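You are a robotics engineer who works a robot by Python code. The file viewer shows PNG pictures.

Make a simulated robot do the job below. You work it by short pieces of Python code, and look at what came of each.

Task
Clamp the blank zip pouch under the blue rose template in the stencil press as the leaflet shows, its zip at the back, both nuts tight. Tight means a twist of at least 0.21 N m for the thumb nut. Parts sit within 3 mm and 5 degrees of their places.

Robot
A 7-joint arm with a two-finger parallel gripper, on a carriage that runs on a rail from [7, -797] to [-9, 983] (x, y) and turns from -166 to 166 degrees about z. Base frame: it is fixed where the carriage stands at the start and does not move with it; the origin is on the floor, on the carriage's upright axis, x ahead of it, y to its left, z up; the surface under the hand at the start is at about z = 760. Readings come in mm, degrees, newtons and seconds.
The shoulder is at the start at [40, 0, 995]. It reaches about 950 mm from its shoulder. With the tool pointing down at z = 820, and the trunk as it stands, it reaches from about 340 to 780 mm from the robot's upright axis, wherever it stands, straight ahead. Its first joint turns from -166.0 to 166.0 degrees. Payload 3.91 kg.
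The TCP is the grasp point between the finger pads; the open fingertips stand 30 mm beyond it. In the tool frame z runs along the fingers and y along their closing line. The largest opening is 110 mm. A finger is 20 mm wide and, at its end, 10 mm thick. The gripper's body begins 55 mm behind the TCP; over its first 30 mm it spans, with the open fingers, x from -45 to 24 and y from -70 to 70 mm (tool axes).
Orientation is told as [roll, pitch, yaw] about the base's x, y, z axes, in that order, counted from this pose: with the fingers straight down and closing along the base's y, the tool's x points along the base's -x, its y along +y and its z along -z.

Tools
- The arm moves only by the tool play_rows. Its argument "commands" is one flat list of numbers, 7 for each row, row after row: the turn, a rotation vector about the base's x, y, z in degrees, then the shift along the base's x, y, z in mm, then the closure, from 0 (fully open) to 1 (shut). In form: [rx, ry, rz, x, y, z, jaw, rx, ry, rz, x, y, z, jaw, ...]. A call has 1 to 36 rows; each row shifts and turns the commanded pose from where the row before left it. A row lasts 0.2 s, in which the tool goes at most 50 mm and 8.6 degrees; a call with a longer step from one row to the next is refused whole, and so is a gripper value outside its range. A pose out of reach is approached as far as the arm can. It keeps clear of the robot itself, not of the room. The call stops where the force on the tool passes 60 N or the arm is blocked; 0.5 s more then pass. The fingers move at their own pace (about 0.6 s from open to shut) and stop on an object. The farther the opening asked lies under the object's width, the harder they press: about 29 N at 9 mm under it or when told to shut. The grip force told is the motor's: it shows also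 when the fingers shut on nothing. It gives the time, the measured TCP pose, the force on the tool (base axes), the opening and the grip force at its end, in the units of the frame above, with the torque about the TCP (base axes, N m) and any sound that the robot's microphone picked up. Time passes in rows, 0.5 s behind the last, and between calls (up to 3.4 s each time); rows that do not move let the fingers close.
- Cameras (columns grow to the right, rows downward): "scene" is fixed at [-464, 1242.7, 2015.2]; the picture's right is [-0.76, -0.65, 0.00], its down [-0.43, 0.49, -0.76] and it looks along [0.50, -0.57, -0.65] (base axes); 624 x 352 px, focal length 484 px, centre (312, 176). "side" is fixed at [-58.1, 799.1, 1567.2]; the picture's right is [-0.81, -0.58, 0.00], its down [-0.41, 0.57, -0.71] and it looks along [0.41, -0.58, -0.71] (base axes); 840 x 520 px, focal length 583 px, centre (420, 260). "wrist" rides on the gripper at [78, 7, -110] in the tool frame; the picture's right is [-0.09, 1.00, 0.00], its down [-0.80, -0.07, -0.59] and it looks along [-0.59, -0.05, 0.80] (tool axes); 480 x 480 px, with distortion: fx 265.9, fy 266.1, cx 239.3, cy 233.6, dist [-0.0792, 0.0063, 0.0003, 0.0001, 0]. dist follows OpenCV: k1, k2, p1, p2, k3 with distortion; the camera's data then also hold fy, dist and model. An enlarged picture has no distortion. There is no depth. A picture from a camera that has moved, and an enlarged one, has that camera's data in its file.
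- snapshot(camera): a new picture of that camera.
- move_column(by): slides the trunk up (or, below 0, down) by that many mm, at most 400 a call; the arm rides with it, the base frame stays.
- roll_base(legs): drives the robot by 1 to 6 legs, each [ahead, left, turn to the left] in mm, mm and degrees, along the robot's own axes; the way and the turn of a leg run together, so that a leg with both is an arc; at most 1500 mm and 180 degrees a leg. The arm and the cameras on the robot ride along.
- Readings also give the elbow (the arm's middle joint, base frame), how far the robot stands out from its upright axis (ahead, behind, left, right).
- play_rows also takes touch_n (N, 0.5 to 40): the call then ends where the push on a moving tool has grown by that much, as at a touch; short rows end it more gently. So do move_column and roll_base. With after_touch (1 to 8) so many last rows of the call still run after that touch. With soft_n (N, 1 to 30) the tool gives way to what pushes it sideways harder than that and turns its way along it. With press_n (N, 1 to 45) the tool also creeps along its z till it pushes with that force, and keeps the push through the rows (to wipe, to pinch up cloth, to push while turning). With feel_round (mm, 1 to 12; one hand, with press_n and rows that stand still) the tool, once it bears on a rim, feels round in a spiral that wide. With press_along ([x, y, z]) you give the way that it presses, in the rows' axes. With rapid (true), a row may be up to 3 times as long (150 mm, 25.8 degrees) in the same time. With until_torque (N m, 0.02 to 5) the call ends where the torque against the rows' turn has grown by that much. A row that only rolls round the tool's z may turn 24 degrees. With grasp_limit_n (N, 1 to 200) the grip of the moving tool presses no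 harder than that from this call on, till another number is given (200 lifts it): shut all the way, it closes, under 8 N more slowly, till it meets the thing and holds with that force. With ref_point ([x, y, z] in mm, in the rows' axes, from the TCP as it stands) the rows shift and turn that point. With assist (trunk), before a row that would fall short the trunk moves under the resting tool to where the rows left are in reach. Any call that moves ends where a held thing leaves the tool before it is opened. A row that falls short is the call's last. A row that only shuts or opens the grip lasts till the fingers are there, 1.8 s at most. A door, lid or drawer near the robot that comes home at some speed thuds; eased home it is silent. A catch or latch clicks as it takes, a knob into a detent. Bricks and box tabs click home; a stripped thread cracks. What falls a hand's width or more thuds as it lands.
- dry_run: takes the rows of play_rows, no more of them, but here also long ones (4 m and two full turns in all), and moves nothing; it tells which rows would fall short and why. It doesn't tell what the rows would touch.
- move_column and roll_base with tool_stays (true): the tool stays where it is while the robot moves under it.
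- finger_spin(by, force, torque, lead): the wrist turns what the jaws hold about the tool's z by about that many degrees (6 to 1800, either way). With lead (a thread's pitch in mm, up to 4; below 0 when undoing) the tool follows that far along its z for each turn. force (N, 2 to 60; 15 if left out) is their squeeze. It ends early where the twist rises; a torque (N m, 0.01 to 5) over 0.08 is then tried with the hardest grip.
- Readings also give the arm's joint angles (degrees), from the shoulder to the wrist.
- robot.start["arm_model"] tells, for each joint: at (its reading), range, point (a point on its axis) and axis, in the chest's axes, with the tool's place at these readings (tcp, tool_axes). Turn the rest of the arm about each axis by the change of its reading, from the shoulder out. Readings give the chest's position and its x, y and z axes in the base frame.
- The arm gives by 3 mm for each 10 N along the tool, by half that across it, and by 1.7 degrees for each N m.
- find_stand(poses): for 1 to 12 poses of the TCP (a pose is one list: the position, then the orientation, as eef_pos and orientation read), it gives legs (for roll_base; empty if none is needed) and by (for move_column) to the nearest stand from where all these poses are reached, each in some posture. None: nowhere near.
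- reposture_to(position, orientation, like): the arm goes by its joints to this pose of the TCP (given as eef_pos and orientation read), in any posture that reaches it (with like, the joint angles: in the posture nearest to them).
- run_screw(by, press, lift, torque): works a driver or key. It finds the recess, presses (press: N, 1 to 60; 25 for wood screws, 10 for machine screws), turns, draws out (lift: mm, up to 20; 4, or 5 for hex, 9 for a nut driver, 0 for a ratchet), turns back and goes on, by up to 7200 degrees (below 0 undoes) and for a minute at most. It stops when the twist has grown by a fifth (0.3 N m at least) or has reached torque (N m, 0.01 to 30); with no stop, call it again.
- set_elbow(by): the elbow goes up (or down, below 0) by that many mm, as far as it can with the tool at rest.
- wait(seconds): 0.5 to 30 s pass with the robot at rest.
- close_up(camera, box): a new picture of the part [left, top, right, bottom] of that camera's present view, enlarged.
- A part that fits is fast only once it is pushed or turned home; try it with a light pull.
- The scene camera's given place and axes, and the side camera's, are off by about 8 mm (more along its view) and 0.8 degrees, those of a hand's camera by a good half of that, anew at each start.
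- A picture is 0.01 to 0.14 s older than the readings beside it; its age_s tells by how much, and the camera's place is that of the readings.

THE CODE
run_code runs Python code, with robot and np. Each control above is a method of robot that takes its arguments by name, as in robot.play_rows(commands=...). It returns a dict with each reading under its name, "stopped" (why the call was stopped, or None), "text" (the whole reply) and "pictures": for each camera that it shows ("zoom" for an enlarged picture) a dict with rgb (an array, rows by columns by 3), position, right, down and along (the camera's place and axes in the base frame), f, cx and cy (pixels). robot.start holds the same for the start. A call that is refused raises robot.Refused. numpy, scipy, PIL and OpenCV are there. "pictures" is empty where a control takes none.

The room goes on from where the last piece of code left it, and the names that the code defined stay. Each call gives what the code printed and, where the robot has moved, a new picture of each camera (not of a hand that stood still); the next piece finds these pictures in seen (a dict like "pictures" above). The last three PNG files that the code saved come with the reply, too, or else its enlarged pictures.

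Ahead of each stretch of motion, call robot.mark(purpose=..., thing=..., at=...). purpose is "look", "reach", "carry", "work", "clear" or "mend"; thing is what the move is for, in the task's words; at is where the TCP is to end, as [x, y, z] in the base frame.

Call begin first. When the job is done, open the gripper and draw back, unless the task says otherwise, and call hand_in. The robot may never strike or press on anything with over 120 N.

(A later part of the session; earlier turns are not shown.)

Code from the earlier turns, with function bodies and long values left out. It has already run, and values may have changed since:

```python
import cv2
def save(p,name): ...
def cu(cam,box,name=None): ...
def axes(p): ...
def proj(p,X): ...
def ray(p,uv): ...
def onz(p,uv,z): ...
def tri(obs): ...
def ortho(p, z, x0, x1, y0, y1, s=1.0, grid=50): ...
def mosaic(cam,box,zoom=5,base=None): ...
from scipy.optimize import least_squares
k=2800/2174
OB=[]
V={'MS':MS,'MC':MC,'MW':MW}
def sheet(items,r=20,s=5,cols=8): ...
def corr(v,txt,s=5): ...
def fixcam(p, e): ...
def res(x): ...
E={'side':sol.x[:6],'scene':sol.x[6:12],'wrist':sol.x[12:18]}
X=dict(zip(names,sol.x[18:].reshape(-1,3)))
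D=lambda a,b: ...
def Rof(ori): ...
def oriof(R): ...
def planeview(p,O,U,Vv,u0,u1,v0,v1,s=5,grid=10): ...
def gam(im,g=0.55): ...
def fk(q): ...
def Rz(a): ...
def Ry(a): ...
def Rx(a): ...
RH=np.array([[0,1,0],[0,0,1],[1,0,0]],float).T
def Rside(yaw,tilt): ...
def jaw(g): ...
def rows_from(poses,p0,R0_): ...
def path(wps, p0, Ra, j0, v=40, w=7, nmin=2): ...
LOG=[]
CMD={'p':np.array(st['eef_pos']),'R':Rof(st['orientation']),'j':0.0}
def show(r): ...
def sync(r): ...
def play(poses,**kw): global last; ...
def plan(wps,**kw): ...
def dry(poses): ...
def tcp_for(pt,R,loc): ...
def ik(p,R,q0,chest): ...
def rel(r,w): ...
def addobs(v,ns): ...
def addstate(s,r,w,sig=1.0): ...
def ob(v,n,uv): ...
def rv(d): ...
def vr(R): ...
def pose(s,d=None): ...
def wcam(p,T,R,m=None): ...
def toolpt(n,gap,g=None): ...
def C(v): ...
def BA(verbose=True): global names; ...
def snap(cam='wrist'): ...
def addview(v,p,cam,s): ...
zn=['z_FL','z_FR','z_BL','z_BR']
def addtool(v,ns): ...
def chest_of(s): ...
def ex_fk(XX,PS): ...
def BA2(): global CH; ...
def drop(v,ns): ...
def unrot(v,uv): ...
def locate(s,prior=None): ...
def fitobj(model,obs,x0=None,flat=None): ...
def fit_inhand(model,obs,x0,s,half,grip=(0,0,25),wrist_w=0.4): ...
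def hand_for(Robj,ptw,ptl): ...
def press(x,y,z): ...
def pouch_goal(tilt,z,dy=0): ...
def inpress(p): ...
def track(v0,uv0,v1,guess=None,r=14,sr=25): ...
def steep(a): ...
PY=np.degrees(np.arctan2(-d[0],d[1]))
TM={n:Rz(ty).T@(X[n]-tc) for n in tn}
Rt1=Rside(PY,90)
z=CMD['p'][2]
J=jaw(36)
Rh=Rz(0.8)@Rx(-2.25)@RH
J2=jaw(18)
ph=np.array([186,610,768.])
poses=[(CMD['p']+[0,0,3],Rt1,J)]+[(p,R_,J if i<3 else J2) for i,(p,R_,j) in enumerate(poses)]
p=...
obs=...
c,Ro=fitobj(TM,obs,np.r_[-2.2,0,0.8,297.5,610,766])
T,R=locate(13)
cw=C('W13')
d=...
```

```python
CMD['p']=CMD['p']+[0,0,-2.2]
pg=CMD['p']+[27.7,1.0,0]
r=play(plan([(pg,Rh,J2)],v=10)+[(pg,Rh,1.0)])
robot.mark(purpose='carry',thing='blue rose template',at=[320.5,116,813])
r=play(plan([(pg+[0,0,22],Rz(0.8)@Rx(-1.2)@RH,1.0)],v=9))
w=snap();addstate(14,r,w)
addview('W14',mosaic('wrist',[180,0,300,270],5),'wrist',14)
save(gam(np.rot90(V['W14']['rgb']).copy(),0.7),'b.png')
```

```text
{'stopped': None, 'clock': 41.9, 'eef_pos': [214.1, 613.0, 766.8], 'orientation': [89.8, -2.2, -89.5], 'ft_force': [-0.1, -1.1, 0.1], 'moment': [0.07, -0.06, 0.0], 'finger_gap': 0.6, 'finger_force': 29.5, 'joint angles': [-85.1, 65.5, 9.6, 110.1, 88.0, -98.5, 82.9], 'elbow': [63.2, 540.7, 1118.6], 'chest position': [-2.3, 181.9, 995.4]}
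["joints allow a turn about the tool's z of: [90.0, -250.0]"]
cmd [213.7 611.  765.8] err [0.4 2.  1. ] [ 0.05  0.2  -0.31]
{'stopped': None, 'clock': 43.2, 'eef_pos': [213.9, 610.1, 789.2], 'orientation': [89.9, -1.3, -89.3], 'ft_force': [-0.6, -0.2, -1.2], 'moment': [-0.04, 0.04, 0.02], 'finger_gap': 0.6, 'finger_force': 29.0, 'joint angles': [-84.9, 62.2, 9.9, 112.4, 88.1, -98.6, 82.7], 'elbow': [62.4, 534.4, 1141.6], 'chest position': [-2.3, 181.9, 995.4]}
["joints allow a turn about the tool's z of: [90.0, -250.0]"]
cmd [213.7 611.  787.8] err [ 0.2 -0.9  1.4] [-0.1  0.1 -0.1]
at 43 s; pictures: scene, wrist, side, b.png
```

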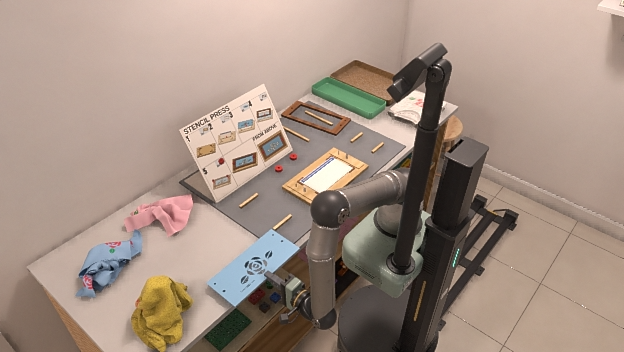

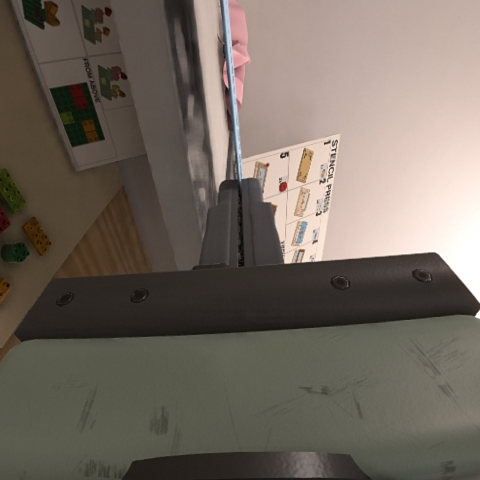

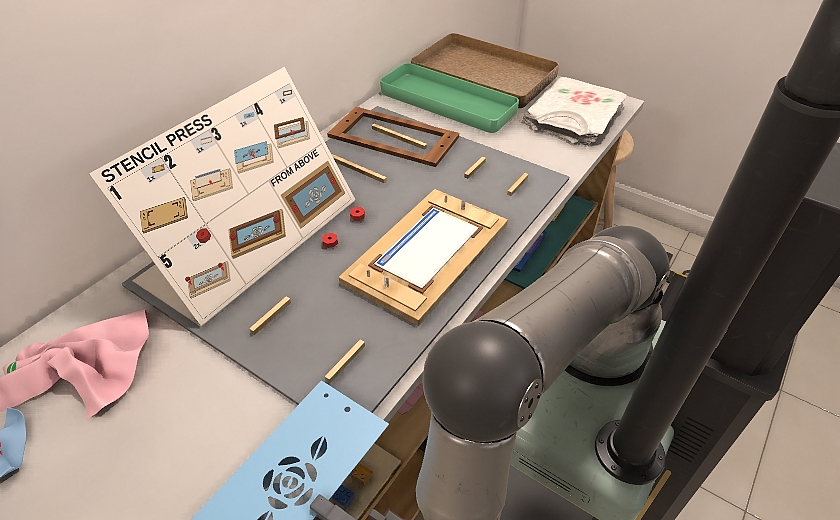

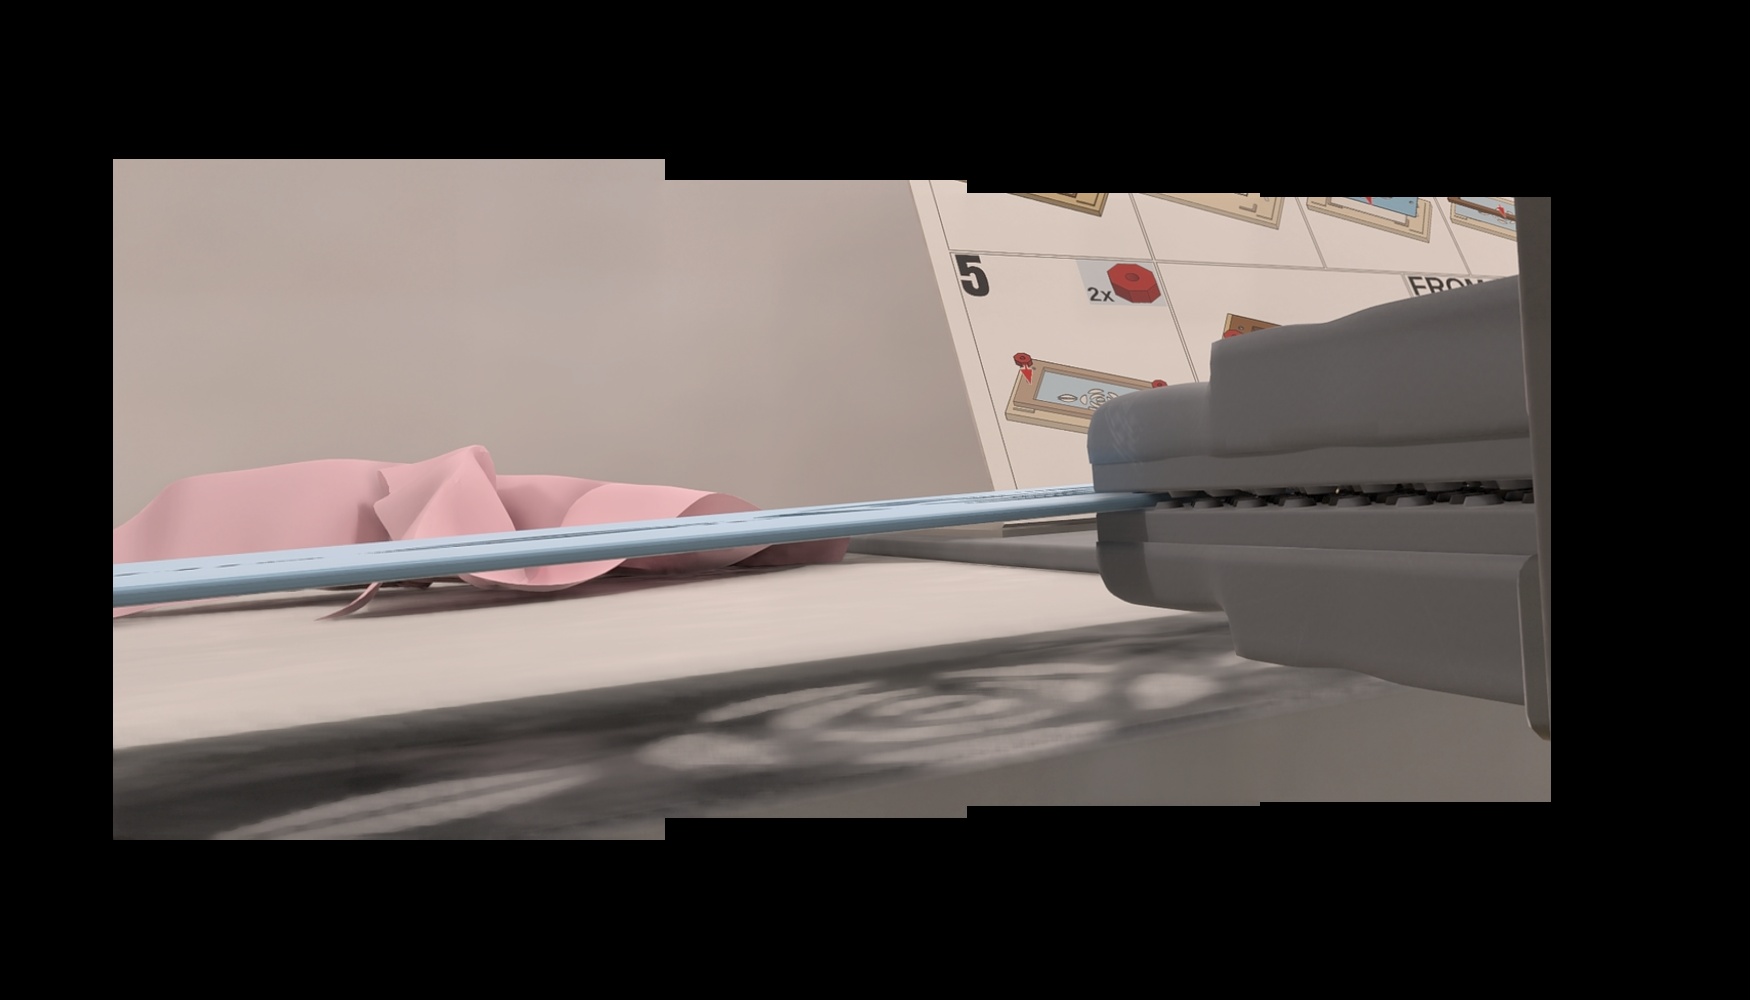

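```python
Rc=Rside(PY+0.4,7)
poses=plan([(np.array([228,611,826.]),Rside(0.8,2.5),1),(np.array([262,611,845.]),Rside(0.8,5),1),(np.array([316,611,849.]),Rc,1)],v=18,w=3)
r=play(poses)
ch0=chest_of(14)[0]
r=robot.roll_base(legs=[[4.4,-495,0]]);show(r);LOG.append((None,r));last=r
print(ch0,r['robot x, y, heading'],r['chest axes'])
sync(r)
w=snap();addstate(15,r,w)
addview('W15',mosaic('wrist',[150,0,300,270],5),'wrist',15)
addview('G15',mosaic('side',[320,165,540,335],6),'side',15)
addview('C15',mosaic('scene',[275,135,385,215],6),'scene',15)
save(V['G15'],'a.png');save(gam(np.rot90(V['W15']['rgb']).copy(),0.7),'b.png');save(V['C15'],'c.png')
```

```text
{'stopped': None, 'clock': 45.4, 'eef_pos': [317.1, 610.1, 848.9], 'orientation': [83.1, 0.1, -89.3], 'ft_force': [-0.2, 0.0, -0.3], 'moment': [-0.02, 0.06, 0.01], 'finger_gap': 0.6, 'finger_force': 29.1, 'joint angles': [-73.8, 49.4, 7.2, 117.4, 78.6, -85.7, 75.8], 'elbow': [120.4, 481.7, 1215.2], 'chest position': [-2.3, 181.9, 995.4]}
["joints allow a turn about the tool's z of: [100.0, -250.0]"]
cmd [316. 611. 849.] err [ 1.1 -0.9 -0.1] [ 0.1  -0.1  -0.15]
{'stopped': None, 'clock': 48.4, 'eef_pos': [322.7, 113.8, 849.9], 'orientation': [83.2, 0.0, -89.6], 'ft_force': [-0.1, -0.4, -0.4], 'moment': [0.0, 0.05, -0.01], 'finger_gap': 0.6, 'finger_force': 29.4, 'joint angles': [-73.8, 49.4, 7.2, 117.4, 78.6, -85.8, 75.8], 'elbow': [125.5, -13.7, 1211.9], 'chest position': [2.8, -313.5, 995.1]}
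[ -2.88 181.54 995.33] [3.1, -310.9, -0.3] [[1.0, -0.0048, 0.0], [0.0048, 1.0, 0.0001], [0.0, -0.0001, 1.0]]
at 48 s; pictures: scene, wrist, side, a.png, b.png, c.png
```

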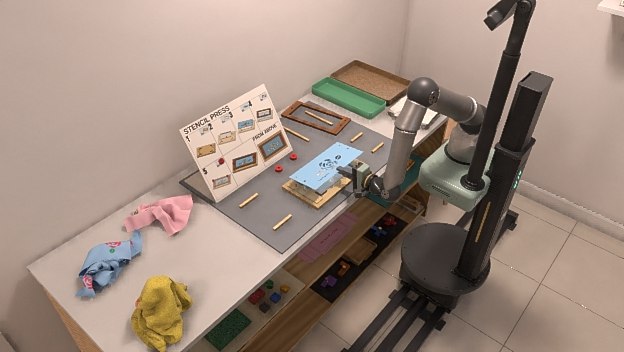

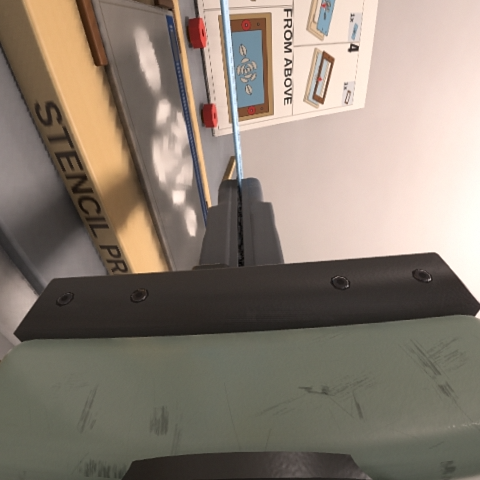

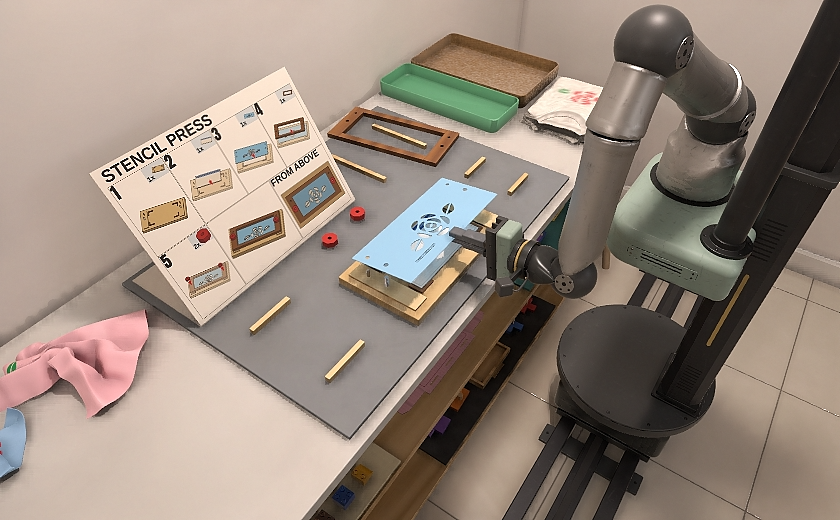

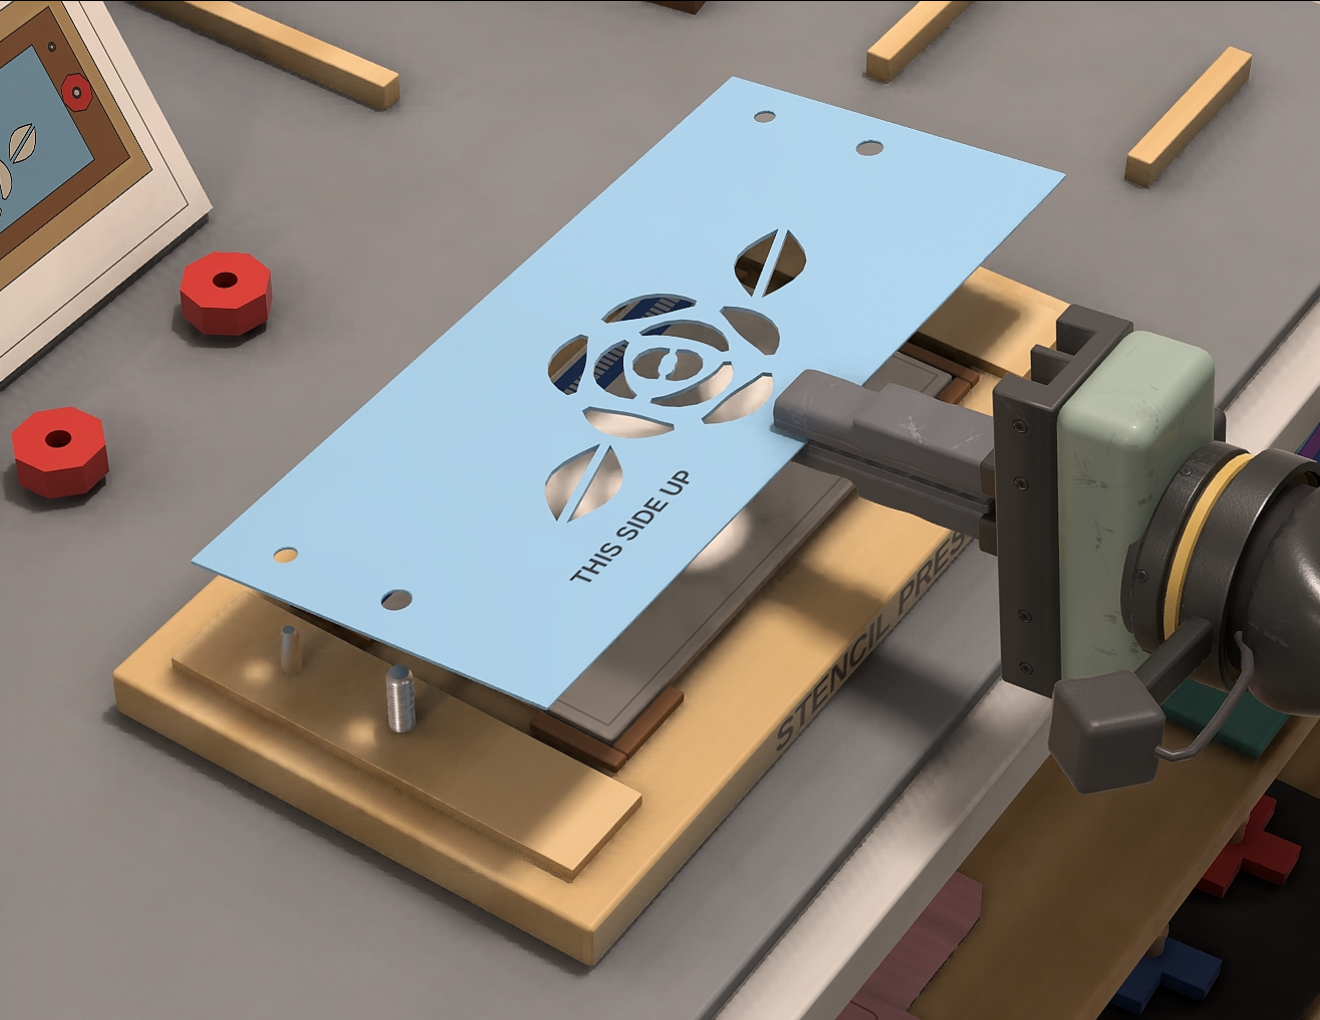

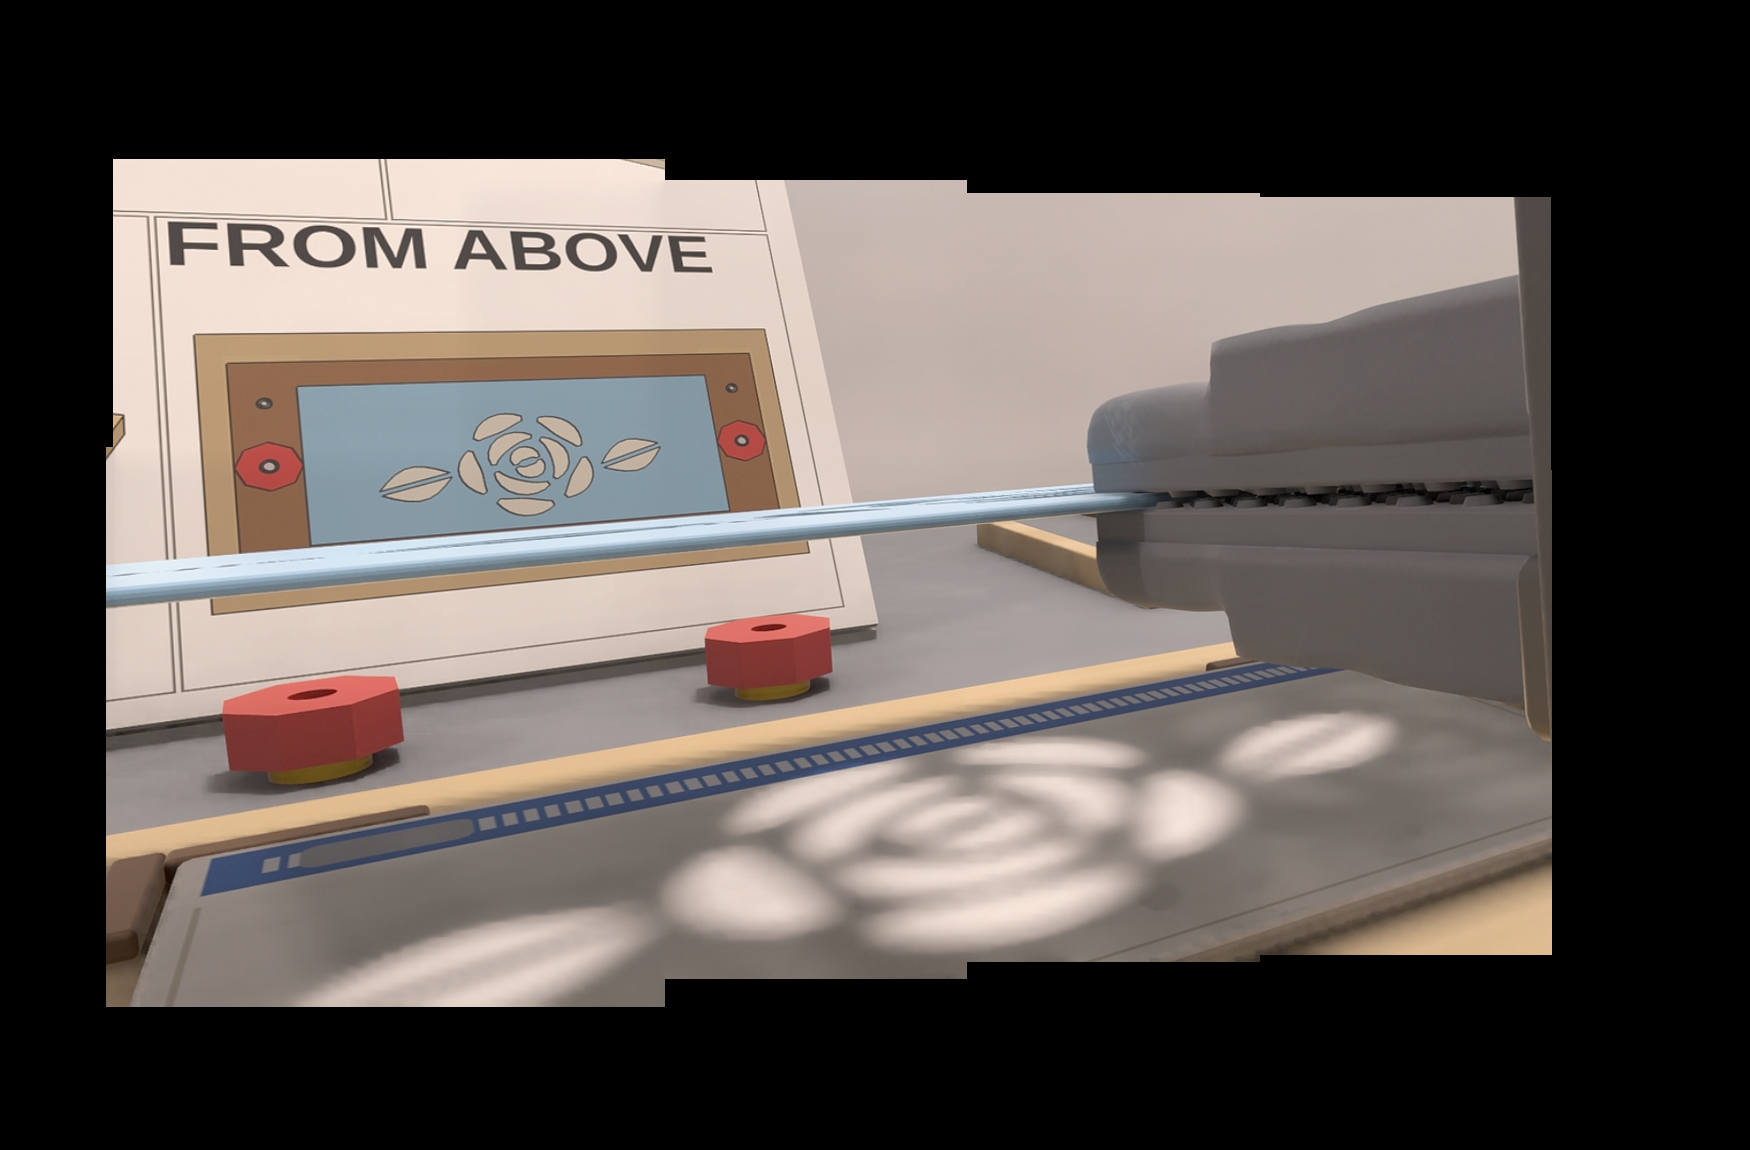

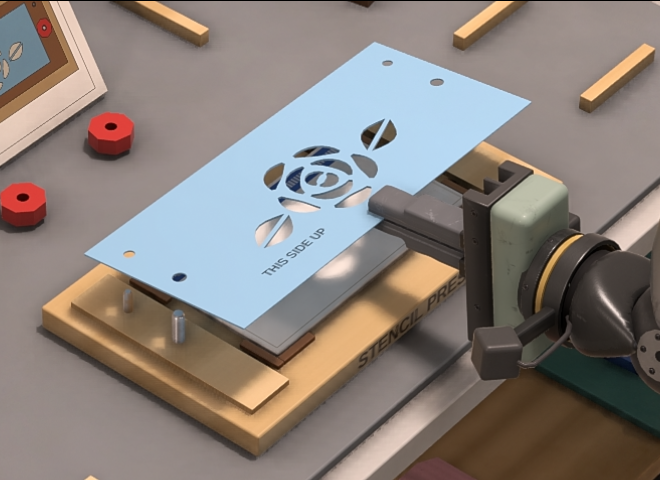

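```python
def hole(v,uv,rad,tol=0.16):
    # centre of the blob that differs from the flat colour round it
    s=6;r=int(rad)
    A=np.array([[s,0,(r-uv[0])*s],[0,s,(r-uv[1])*s]],float)
    t=cv2.warpAffine(V[v]['rgb'],A,(2*r*s,2*r*s),flags=cv2.INTER_CUBIC).astype(float)
    yy,xx=np.mgrid[:2*r*s,:2*r*s];rr=np.hypot(xx-r*s,yy-r*s)
    bg=np.median(t[(rr>0.85*r*s)&(rr<r*s)],0)
    m=((np.linalg.norm(t-bg,axis=2)/np.linalg.norm(bg)>tol)&(rr<r*s)).astype(np.uint8)
    cs_,_=cv2.findContours(m,cv2.RETR_EXTERNAL,cv2.CHAIN_APPROX_NONE)
    cc=cv2.convexHull(max(cs_,key=lambda c_:cv2.contourArea(cv2.convexHull(c_))));M=cv2.moments(cc)
    return np.array([M['m10']/M['m00'],M['m01']/M['m00']])/s-r+np.array(uv)
obs_p=[('W12',n,unrot('W12',uv)) for n,uv in zip(zn,[(310.5,1125),(466.5,1101.5),(186,221),(288,247.5)])]
for v,n,uv in obs_p: X['z'+n]=onz(C('W12'),uv,791.2)
print([inpress(X['z'+n]) for n in zn])
for n,uv in {'nutL':(312.5,694.5),'nutR':(768.5,627.5),'zz_FL':(212.5,858),'zz_FR':(200.5,896)}.items(): ob('W15',n,unrot('W15',uv))
for i,uv in enumerate([(1026,668),(1024.5,617),(1021,483.5),(1019.5,426)]): ob('G15','scr%d'%i,uv)
T,R=locate(15)
obs=[('G15',n,hole('G15',uv,22)) for n,uv in {'t_sR':(764.5,116),'t_bR':(869.5,148),'t_sL':(285.5,554.5),'t_bL':(396.5,599.5)}.items()]
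obs+=[('G15',n,np.array(uv,float)) for n,uv in {'t_BR':(732,75.5),'t_FR':(1066,173.5),'t_BL':(190,560),'t_FL':(550,708)}.items()]
def fit_plate(model,obs,lines,x0,s,half,grip=(0,0,24)):
    T,R=pose(s);cams={v:C(v) for v in set([o[0] for o in obs]+[l[0] for l in lines])}
    def f(x):
        Ro=rv(x[:3]);r=list(np.concatenate([(proj(cams[v],Ro@model[n]+x[3:])-np.array(uv))*(3 if n[2].islower() else 1.5) for v,n,uv in obs]))
        for v,a,b,uv in lines:
            A=proj(cams[v],Ro@np.array(a)+x[3:]);B=proj(cams[v],Ro@np.array(b)+x[3:]);d=(B-A)/np.linalg.norm(B-A);r.append(d[0]*(uv-A)[1]-d[1]*(uv-A)[0])
        return np.r_[r,((x[3:]-(T+R@np.array(grip,float)))@Ro[:,2]-half)/0.1]
    so=least_squares(f,x0,loss='soft_l1');print('res',so.fun.round(1));return so.x[3:],rv(so.x[:3])
def tlines(v):
    im=np.rot90(V[v]['rgb']).astype(float);out=[]
    return im
save(sheet(obs+[o for o in OB if o[0] in('G15','W15')],r=20,s=5),'a.png')
im=np.rot90(V['W15']['rgb'])
save(np.hstack([cv2.resize(im[y-35:y+35,x-20:x+20].copy(),None,fx=8,fy=8,interpolation=cv2.INTER_CUBIC) for x,y in [(140,582),(280,572),(600,542),(900,513)]]),'b.png')
```

```text
[array([ 51.38,  95.06, 791.2 ]), array([ 35.71,  95.05, 791.2 ]), array([ 51.21, -97.88, 791.2 ]), array([ 35.63, -97.93, 791.2 ])]
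state 15 [322.82 113.22 849.1 ] [ 83.25  -0.05 -89.6 ] vs cmd [ 0.12 -0.58 -0.8 ] [-0.05 -0.05 -0.  ] vs fk [ 1.48 -1.85 -0.68] res 2.109839585954723
at 48 s; pictures: a.png, b.png
```

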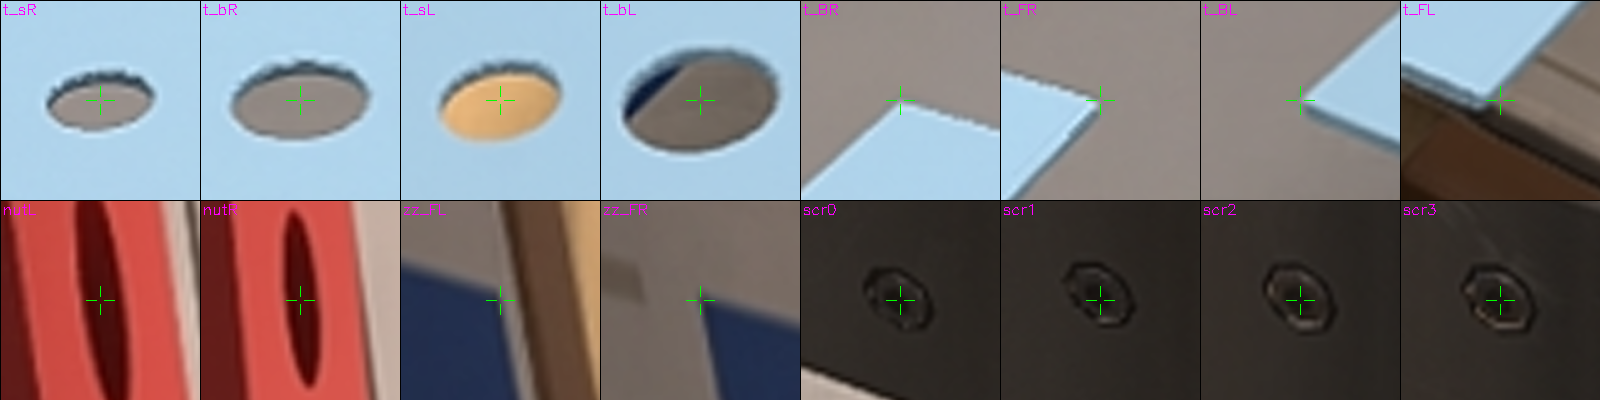

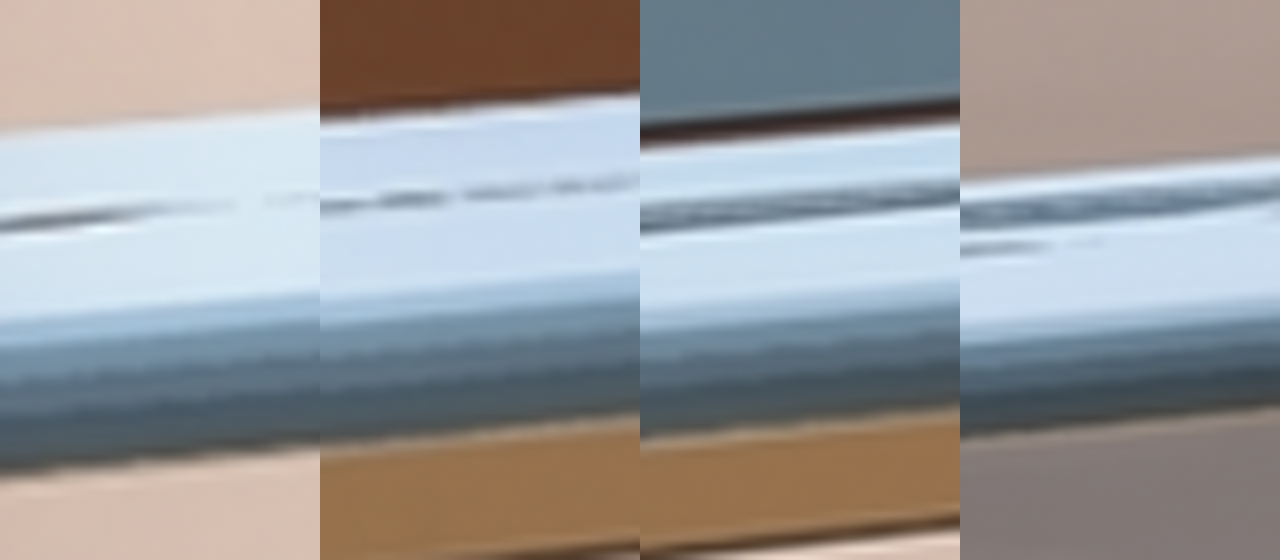

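```python
corr('W15','zz_FL(-2,-10) zz_FR(0,-10) nutL(2,0)');corr('G15','scr1(0,-6) scr2(0,-2) scr3(0,-2) scr0(-1,-1)')
obs[-1]=('G15','t_FL',np.array([547.6,707.6]))
T,R=locate(15)
def tlines(v):
    return [(v,(65.7,100,0),(65.7,-100,0),unrot(v,uv)) for uv in [(280,550.3),(600,523.4),(900,498.6)]]+[(v,(-65.8,100,-0.75),(-65.8,-100,-0.75),unrot(v,uv)) for uv in [(140,594.6),(280,581.15),(600,551.2),(900,523.6)]]
c,Ro=fit_plate(TM,obs,tlines('W15'),np.r_[0,7,0,405,114,839],15,0.75)
def rep(c,Ro,T,R):
    print('in hand',(c-T)@R,vr(RH@R.T@Ro),'rot in press',vr(Rz(-PY)@Ro))
    print({n:inpress(c+Ro@TM[n]) for n in ['t_bL','t_bR','t_sL','t_sR']})
rep(c,Ro,T,R)
for n,uv in {'studL':(399,671.5),'pinL':(288.5,630)}.items(): print(n,proj(C('G15'),X[n]),uv)
```

```text
state 15 [323.04 112.94 848.97] [ 83.27  -0.04 -89.55] vs cmd [ 0.34 -0.86 -0.93] [-0.04 -0.07  0.05] vs fk [ 1.69 -2.13 -0.81] res 1.496666340938031
res [ 0.  -0.9 -0.  -0.2  0.2 -0.2  0.1 -0.   0.1  0.  -0.7  1.1  1.5  0.8 -2.5  0.8  0.4 -0.3 -0.6  0.7  0.2 -0.2 -0.  -0.9]
in hand [-1.08  0.48 83.19] [ 0.09  0.18 -0.34] rot in press [ 0.02  6.91 -0.35]
{'t_bL': array([  2.67, 125.95, 839.72]), 't_bR': array([   1.08, -134.07,  839.68]), 't_sL': array([ 44.36, 125.67, 834.66]), 't_sR': array([  42.78, -134.34,  834.63])}
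studL [398.63 671.67] (399, 671.5)
pinL [288.24 629.38] (288.5, 630)
at 48 s; pictures: none, as the robot has not moved
```

```python
def nudge(cpt,T,d,yaw=0,extra=np.eye(3)):
    Q=Rz(yaw)@extra;dT=np.array(cpt)+Q@(T-cpt)+Rz(PY)@np.array(d,float)-T
    return CMD['p']+dT,Q@CMD['R']
p_,R_=nudge(c,T,[-1.72,4.06,-21.7],0.35)
r=play(plan([(p_+[0,0,8],R_,1),(p_,R_,1)],v=6)+[(p_,R_,1)]*2)
NS=[15]
def measure_t(r,c,Ro):
    s0=NS[-1];s=s0+1;NS.append(s);w=snap();addstate(s,r,w)
    W,Gv='W%d'%s,'G%d'%s;W0,G0='W%d'%s0,'G%d'%s0
    addview(W,mosaic('wrist',[150,0,300,270],5),'wrist',s);addview(Gv,mosaic('side',[320,165,540,335],6),'side',s)
    for o in [o for o in OB if o[0]==G0]:
        T,R=pose(s);ob(Gv,o[1],track(G0,o[2],Gv,guess=proj(C(Gv),T+R@toolpt(o[1],0)),r=10,sr=12))
    locate(s)
    for o in [o for o in OB if o[0]==W0]: ob(W,o[1],proj(C(W),X[o[1]]))
    T0,R0_=pose(s0);T,R=pose(s);Q=R@R0_.T;c1=T+Q@(c-T0);Ro1=Q@Ro
    return W,Gv,s,c1,Ro1
W,Gv,s,c1,Ro1=measure_t(r,c,Ro)
obs=[(Gv,n,hole(Gv,proj(C(Gv),c1+Ro1@TM[n]),22)) for n in ['t_sR','t_bR','t_sL','t_bL']]
save(sheet(obs+[o for o in OB if o[0] in(Gv,W)],r=25,s=4),'a.png');save(V[Gv],'b.png');save(gam(np.rot90(V[W]['rgb']).copy(),0.7),'c.png')
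```

```text
{'stopped': None, 'clock': 50.0, 'eef_pos': [321.3, 117.4, 828.3], 'orientation': [83.1, 0.1, -89.1], 'ft_force': [0.0, 0.4, -0.8], 'moment': [-0.03, 0.08, -0.01], 'finger_gap': 0.6, 'finger_force': 29.0, 'joint angles': [-74.2, 52.6, 7.1, 115.9, 78.0, -86.1, 77.4], 'elbow': [128.7, -0.9, 1198.7], 'chest position': [2.8, -313.9, 995.1]}
['mean force: [-0.15, -0.29, -0.87]', "joints allow a turn about the tool's z of: [100.0, -250.0]"]
cmd [320.95 117.34 828.2 ] err [0.35 0.06 0.1 ] [0.1  0.1  0.15]
weak [1024.5  615.8] 0.7715710997581482
weak [1021.   483.1] 0.7790528535842896
state 16 [320.62 117.57 828.72] [ 83.1    0.09 -88.97] vs cmd [-0.33  0.23  0.52] [0.08 0.1  0.28] vs fk [ 1.64 -1.19  0.45] res 0.3330124103387885
at 50 s; pictures: scene, wrist, side, a.png, b.png, c.png
```

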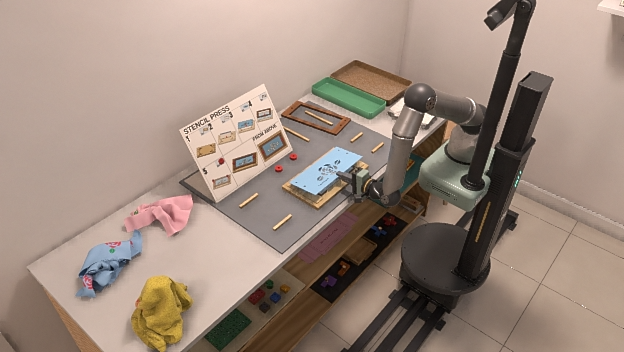

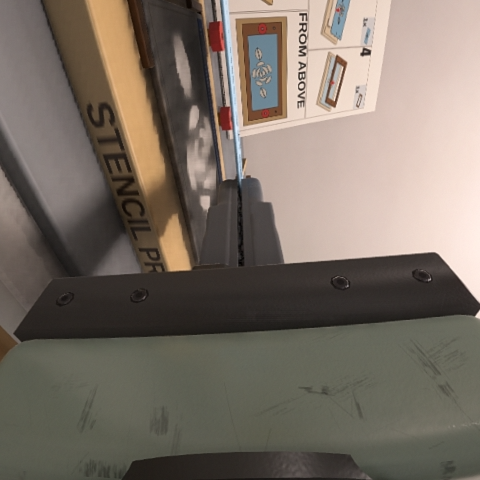

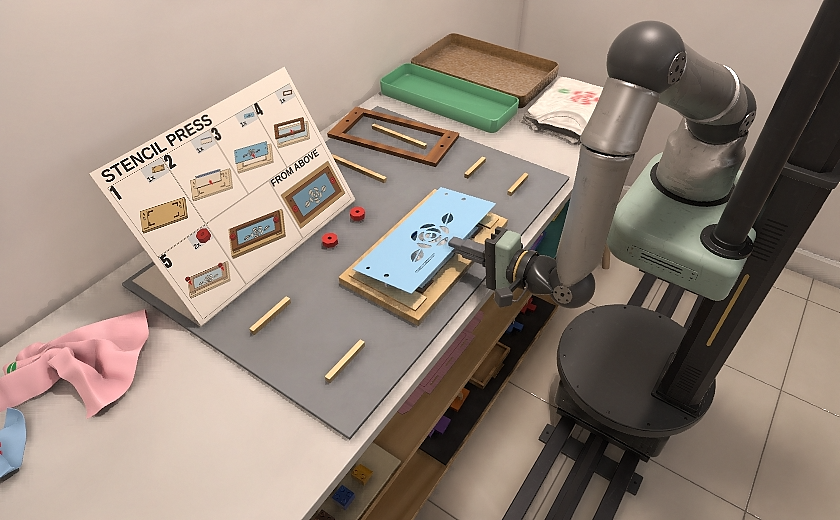

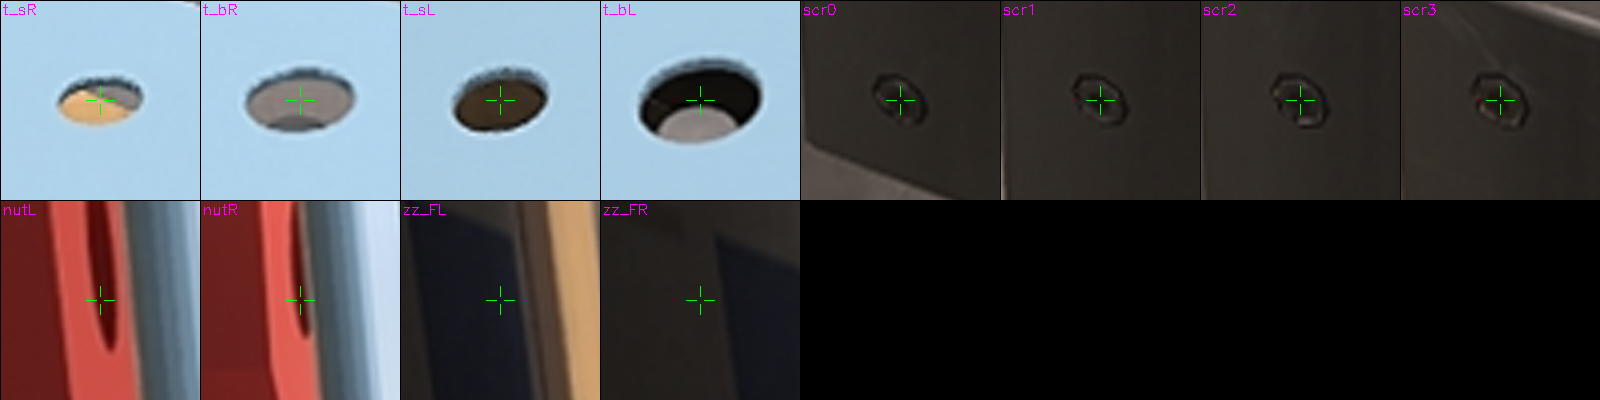

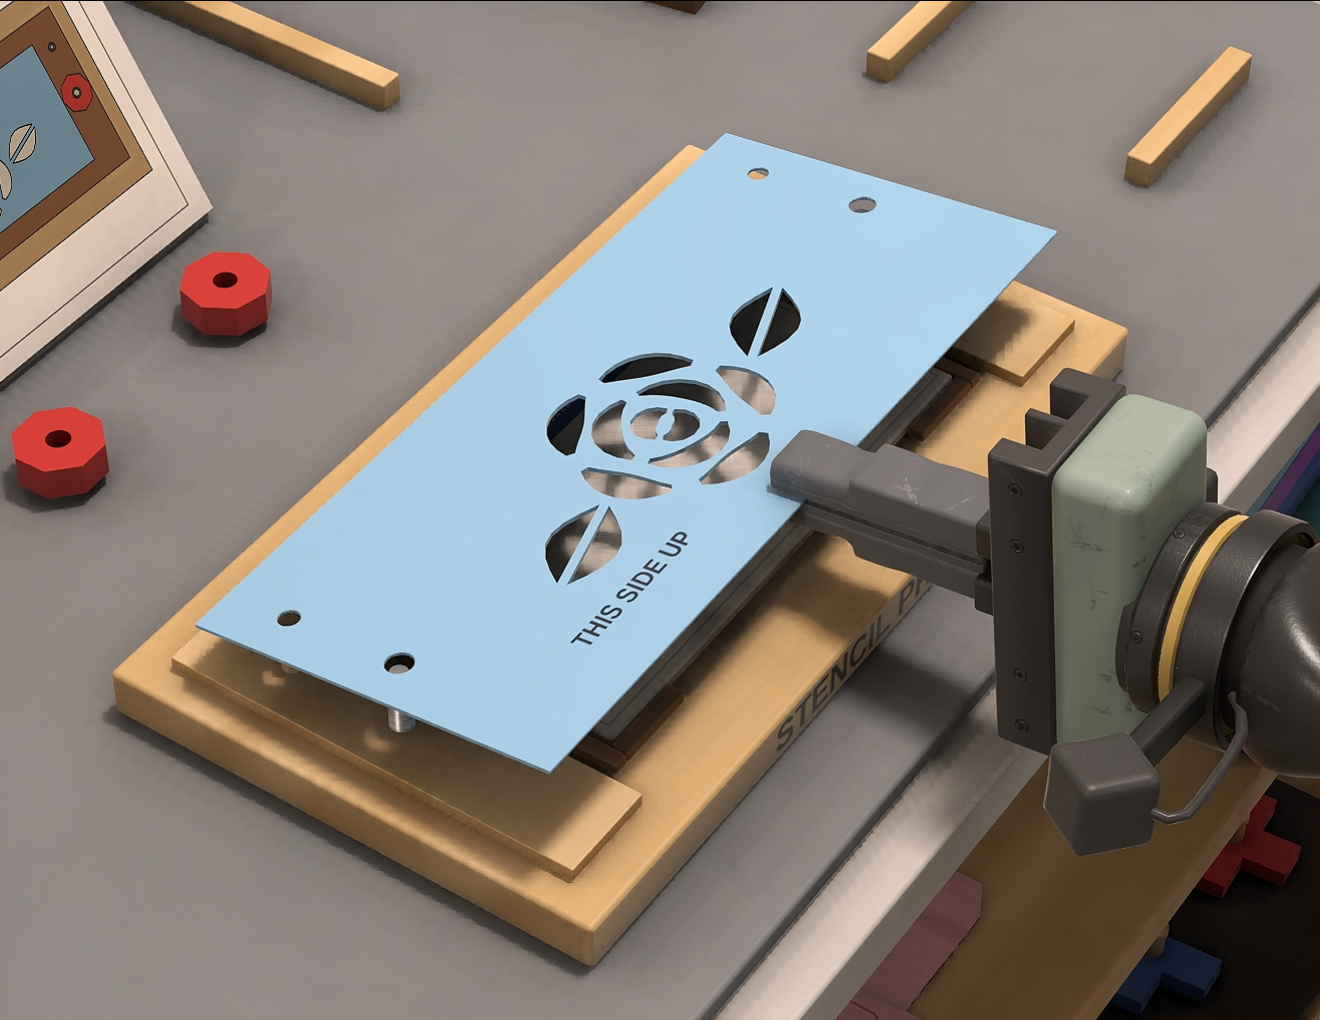

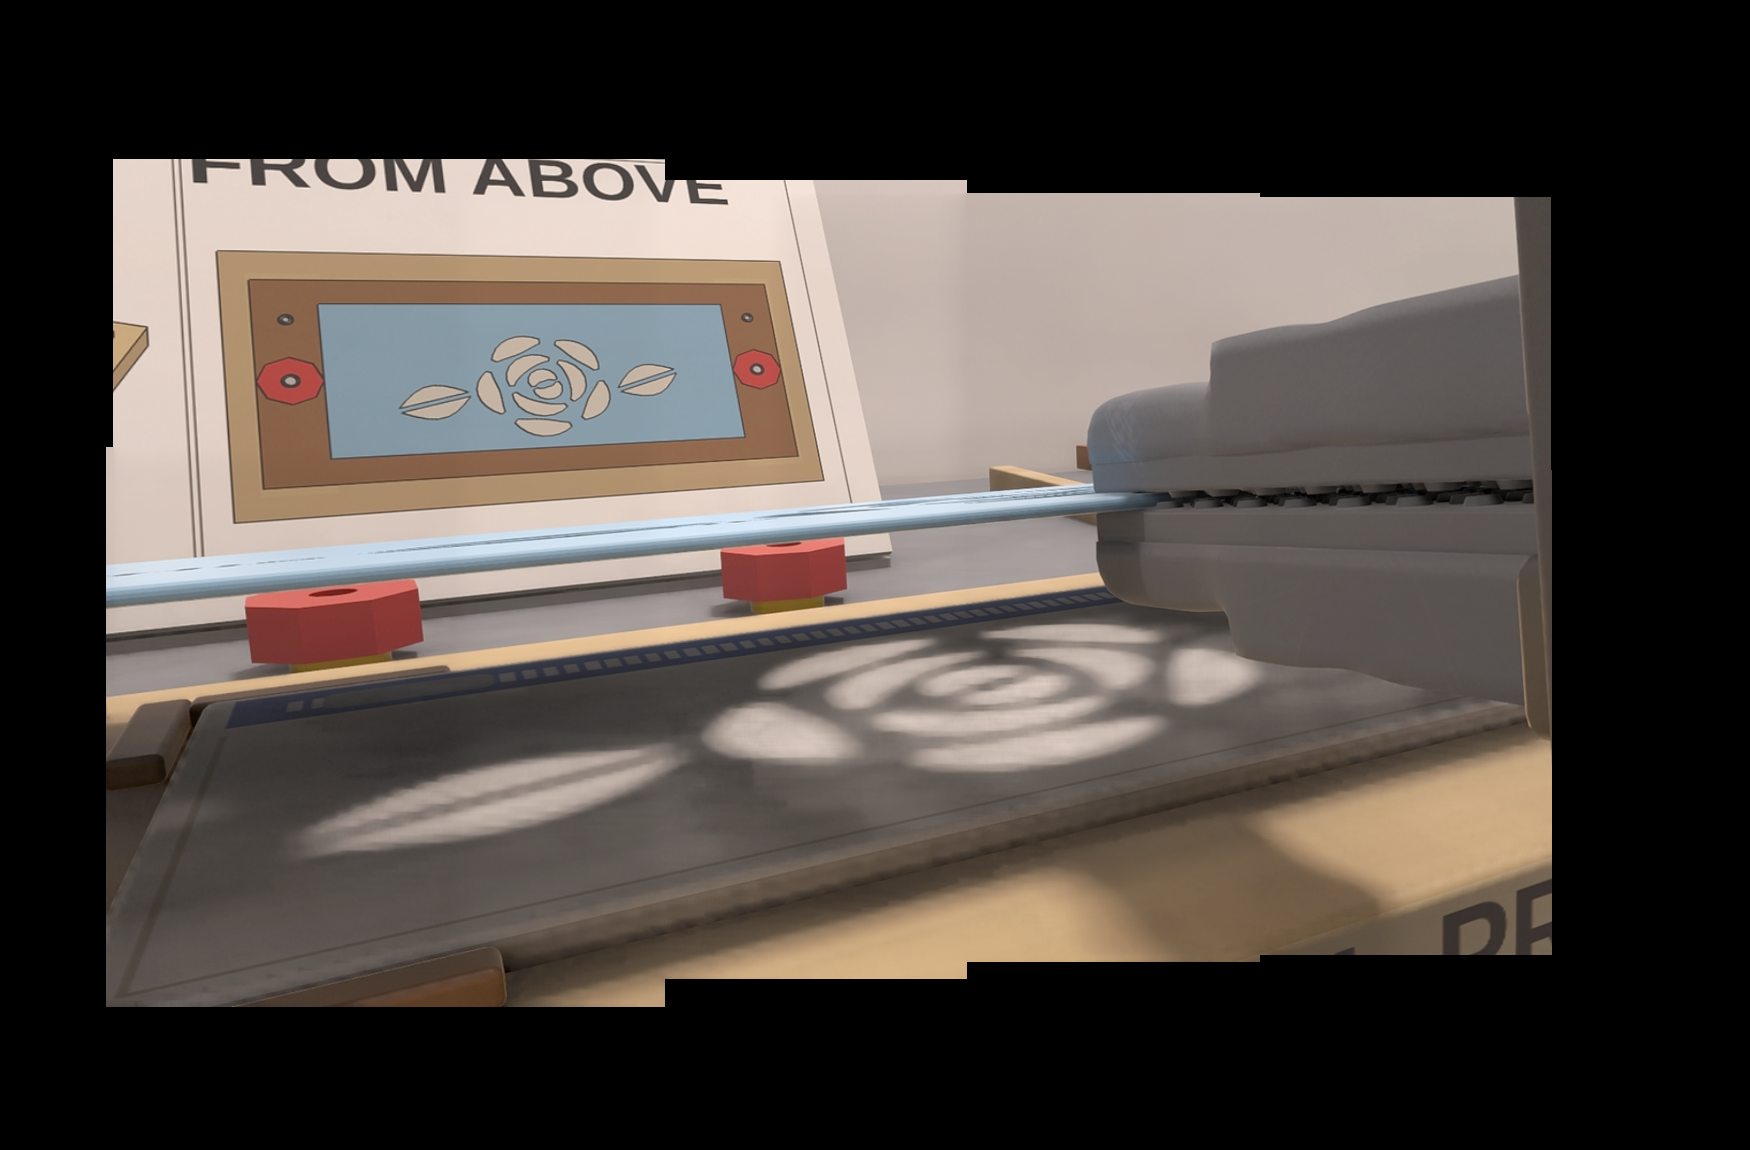

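```python
corr('W16','zz_FL(11,-63) zz_FR(15,-68)')
for n,uv in {'nutL':(333,592),'nutR':(783.5,543)}.items(): ob('W16',n,unrot('W16',uv))
LF={'lfL':((269.3,466.3),(290.3,380.7),(1501,1017),(758.5,500)),'lfR':((741.7,440.5),(757,369),(1223.5,1040),(903.5,390))}
new=[]
for n,(a,b,cc,d) in LF.items():
    oo=[ob('W15',n,hole('W15',unrot('W15',a),15)),ob('W16',n,hole('W16',unrot('W16',b),15)),ob('MW',n,hole('MW',cc,9)),ob('MS',n,hole('MS',np.array(d)*k,10))];new+=oo
    X[n],rs=tri([(C(o[0]),o[2]) for o in oo if o[0]!='W16']);print(X[n],rs)
T,R=locate(16)
c,Ro=fit_plate(TM,obs,tlines('W16'),np.r_[vr(Ro1),c1],16,0.75);rep(c,Ro,T,R)
T0,R0_=pose(15);
save(sheet(new,r=20,s=5),'a.png')
```

```text
[652.17 213.47 829.39] [0.2 0.2 0.1]
[652.99 102.09 829.57] [0.2 0.2 0. ]
state 16 [320.73 116.81 828.16] [ 83.13   0.01 -89.21] vs cmd [-0.21 -0.53 -0.04] [0.01 0.07 0.04] vs fk [ 1.76 -1.95 -0.11] res 1.7749788388070387
res [-0.1 -0.2  0.1 -0.  -0.1 -0.1  0.   0.2  0.2 -0.2 -0.2  0.3 -0.1 -0.2  0.2 -0.3]
in hand [-1.13  0.54 83.3 ] [ 0.03  0.17 -0.23] rot in press [0.01 7.04 0.12]
{'t_bL': array([ -0.56, 130.3 , 818.78]), 't_bR': array([  -0.03, -129.72,  818.7 ]), 't_sL': array([ 41.12, 130.36, 813.63]), 't_sR': array([  41.65, -129.65,  813.57])}
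at 50 s; pictures: a.png
```

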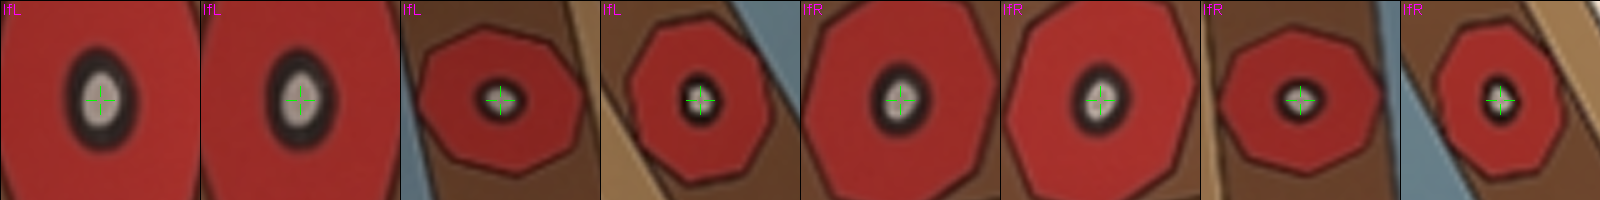

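```python
p_,R_=nudge(c,T,[0.45,-0.25,0],-0.1)
r=play([(p_+[0,0,-dz],R_,1) for dz in (1,2.2,3.4,4.6,5.8,7)],touch_n=3)
def measure_t2(r,c,Ro):
    W,Gv,s,c1,Ro1=measure_t(r,c,Ro)
    drop(W,['nutL','nutR','zz_FL','zz_FR'])
    for n in('lfL','lfR'):
        uv=track('W16',[o for o in OB if o[:2]==['W16',n]][0][2],W,guess=proj(C(W),X[n]),r=25,sr=30);ob(W,n,hole(W,uv,15))
    T,R=locate(s)
    return W,Gv,s,c1,Ro1,T,R
W,Gv,s,c1,Ro1,T,R=measure_t2(r,c,Ro)
save(sheet([(Gv,n,proj(C(Gv),c1+Ro1@TM[n])) for n in ['t_sL','t_bL','t_sR','t_bR']],r=25,s=8,cols=4),'a.png');save(V[Gv],'b.png');save(gam(np.rot90(V[W]['rgb']).copy(),0.7),'c.png')
```

```text
{'stopped': None, 'clock': 51.7, 'eef_pos': [322.4, 117.2, 820.6], 'orientation': [83.1, 0.1, -89.1], 'ft_force': [-1.8, 0.5, 0.0], 'moment': [0.02, 0.07, 0.0], 'finger_gap': 0.6, 'finger_force': 29.0, 'joint angles': [-74.2, 53.6, 6.9, 115.6, 77.8, -86.2, 78.0], 'elbow': [128.2, 3.1, 1189.4], 'chest position': [2.8, -313.8, 995.1]}
["joints allow a turn about the tool's z of: [100.0, -250.0]"]
cmd [321.4  117.24 821.2 ] err [ 1.   -0.04 -0.6 ] [0.1  0.1  0.25]
state 17 [321.45 116.62 821.74] [ 83.13   0.04 -88.98] vs cmd [ 0.06 -0.62  0.54] [0.04 0.07 0.37] vs fk [ 1.43 -0.94  0.32] res 0.28924762620530725
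state 17 [321.61 115.91 821.25] [ 83.14   0.   -89.18] vs cmd [ 0.21 -1.33  0.05] [0.   0.06 0.17] vs fk [ 1.58 -1.65 -0.16] res 0.4911400973246254
at 52 s; pictures: scene, wrist, side, a.png, b.png, c.png
```

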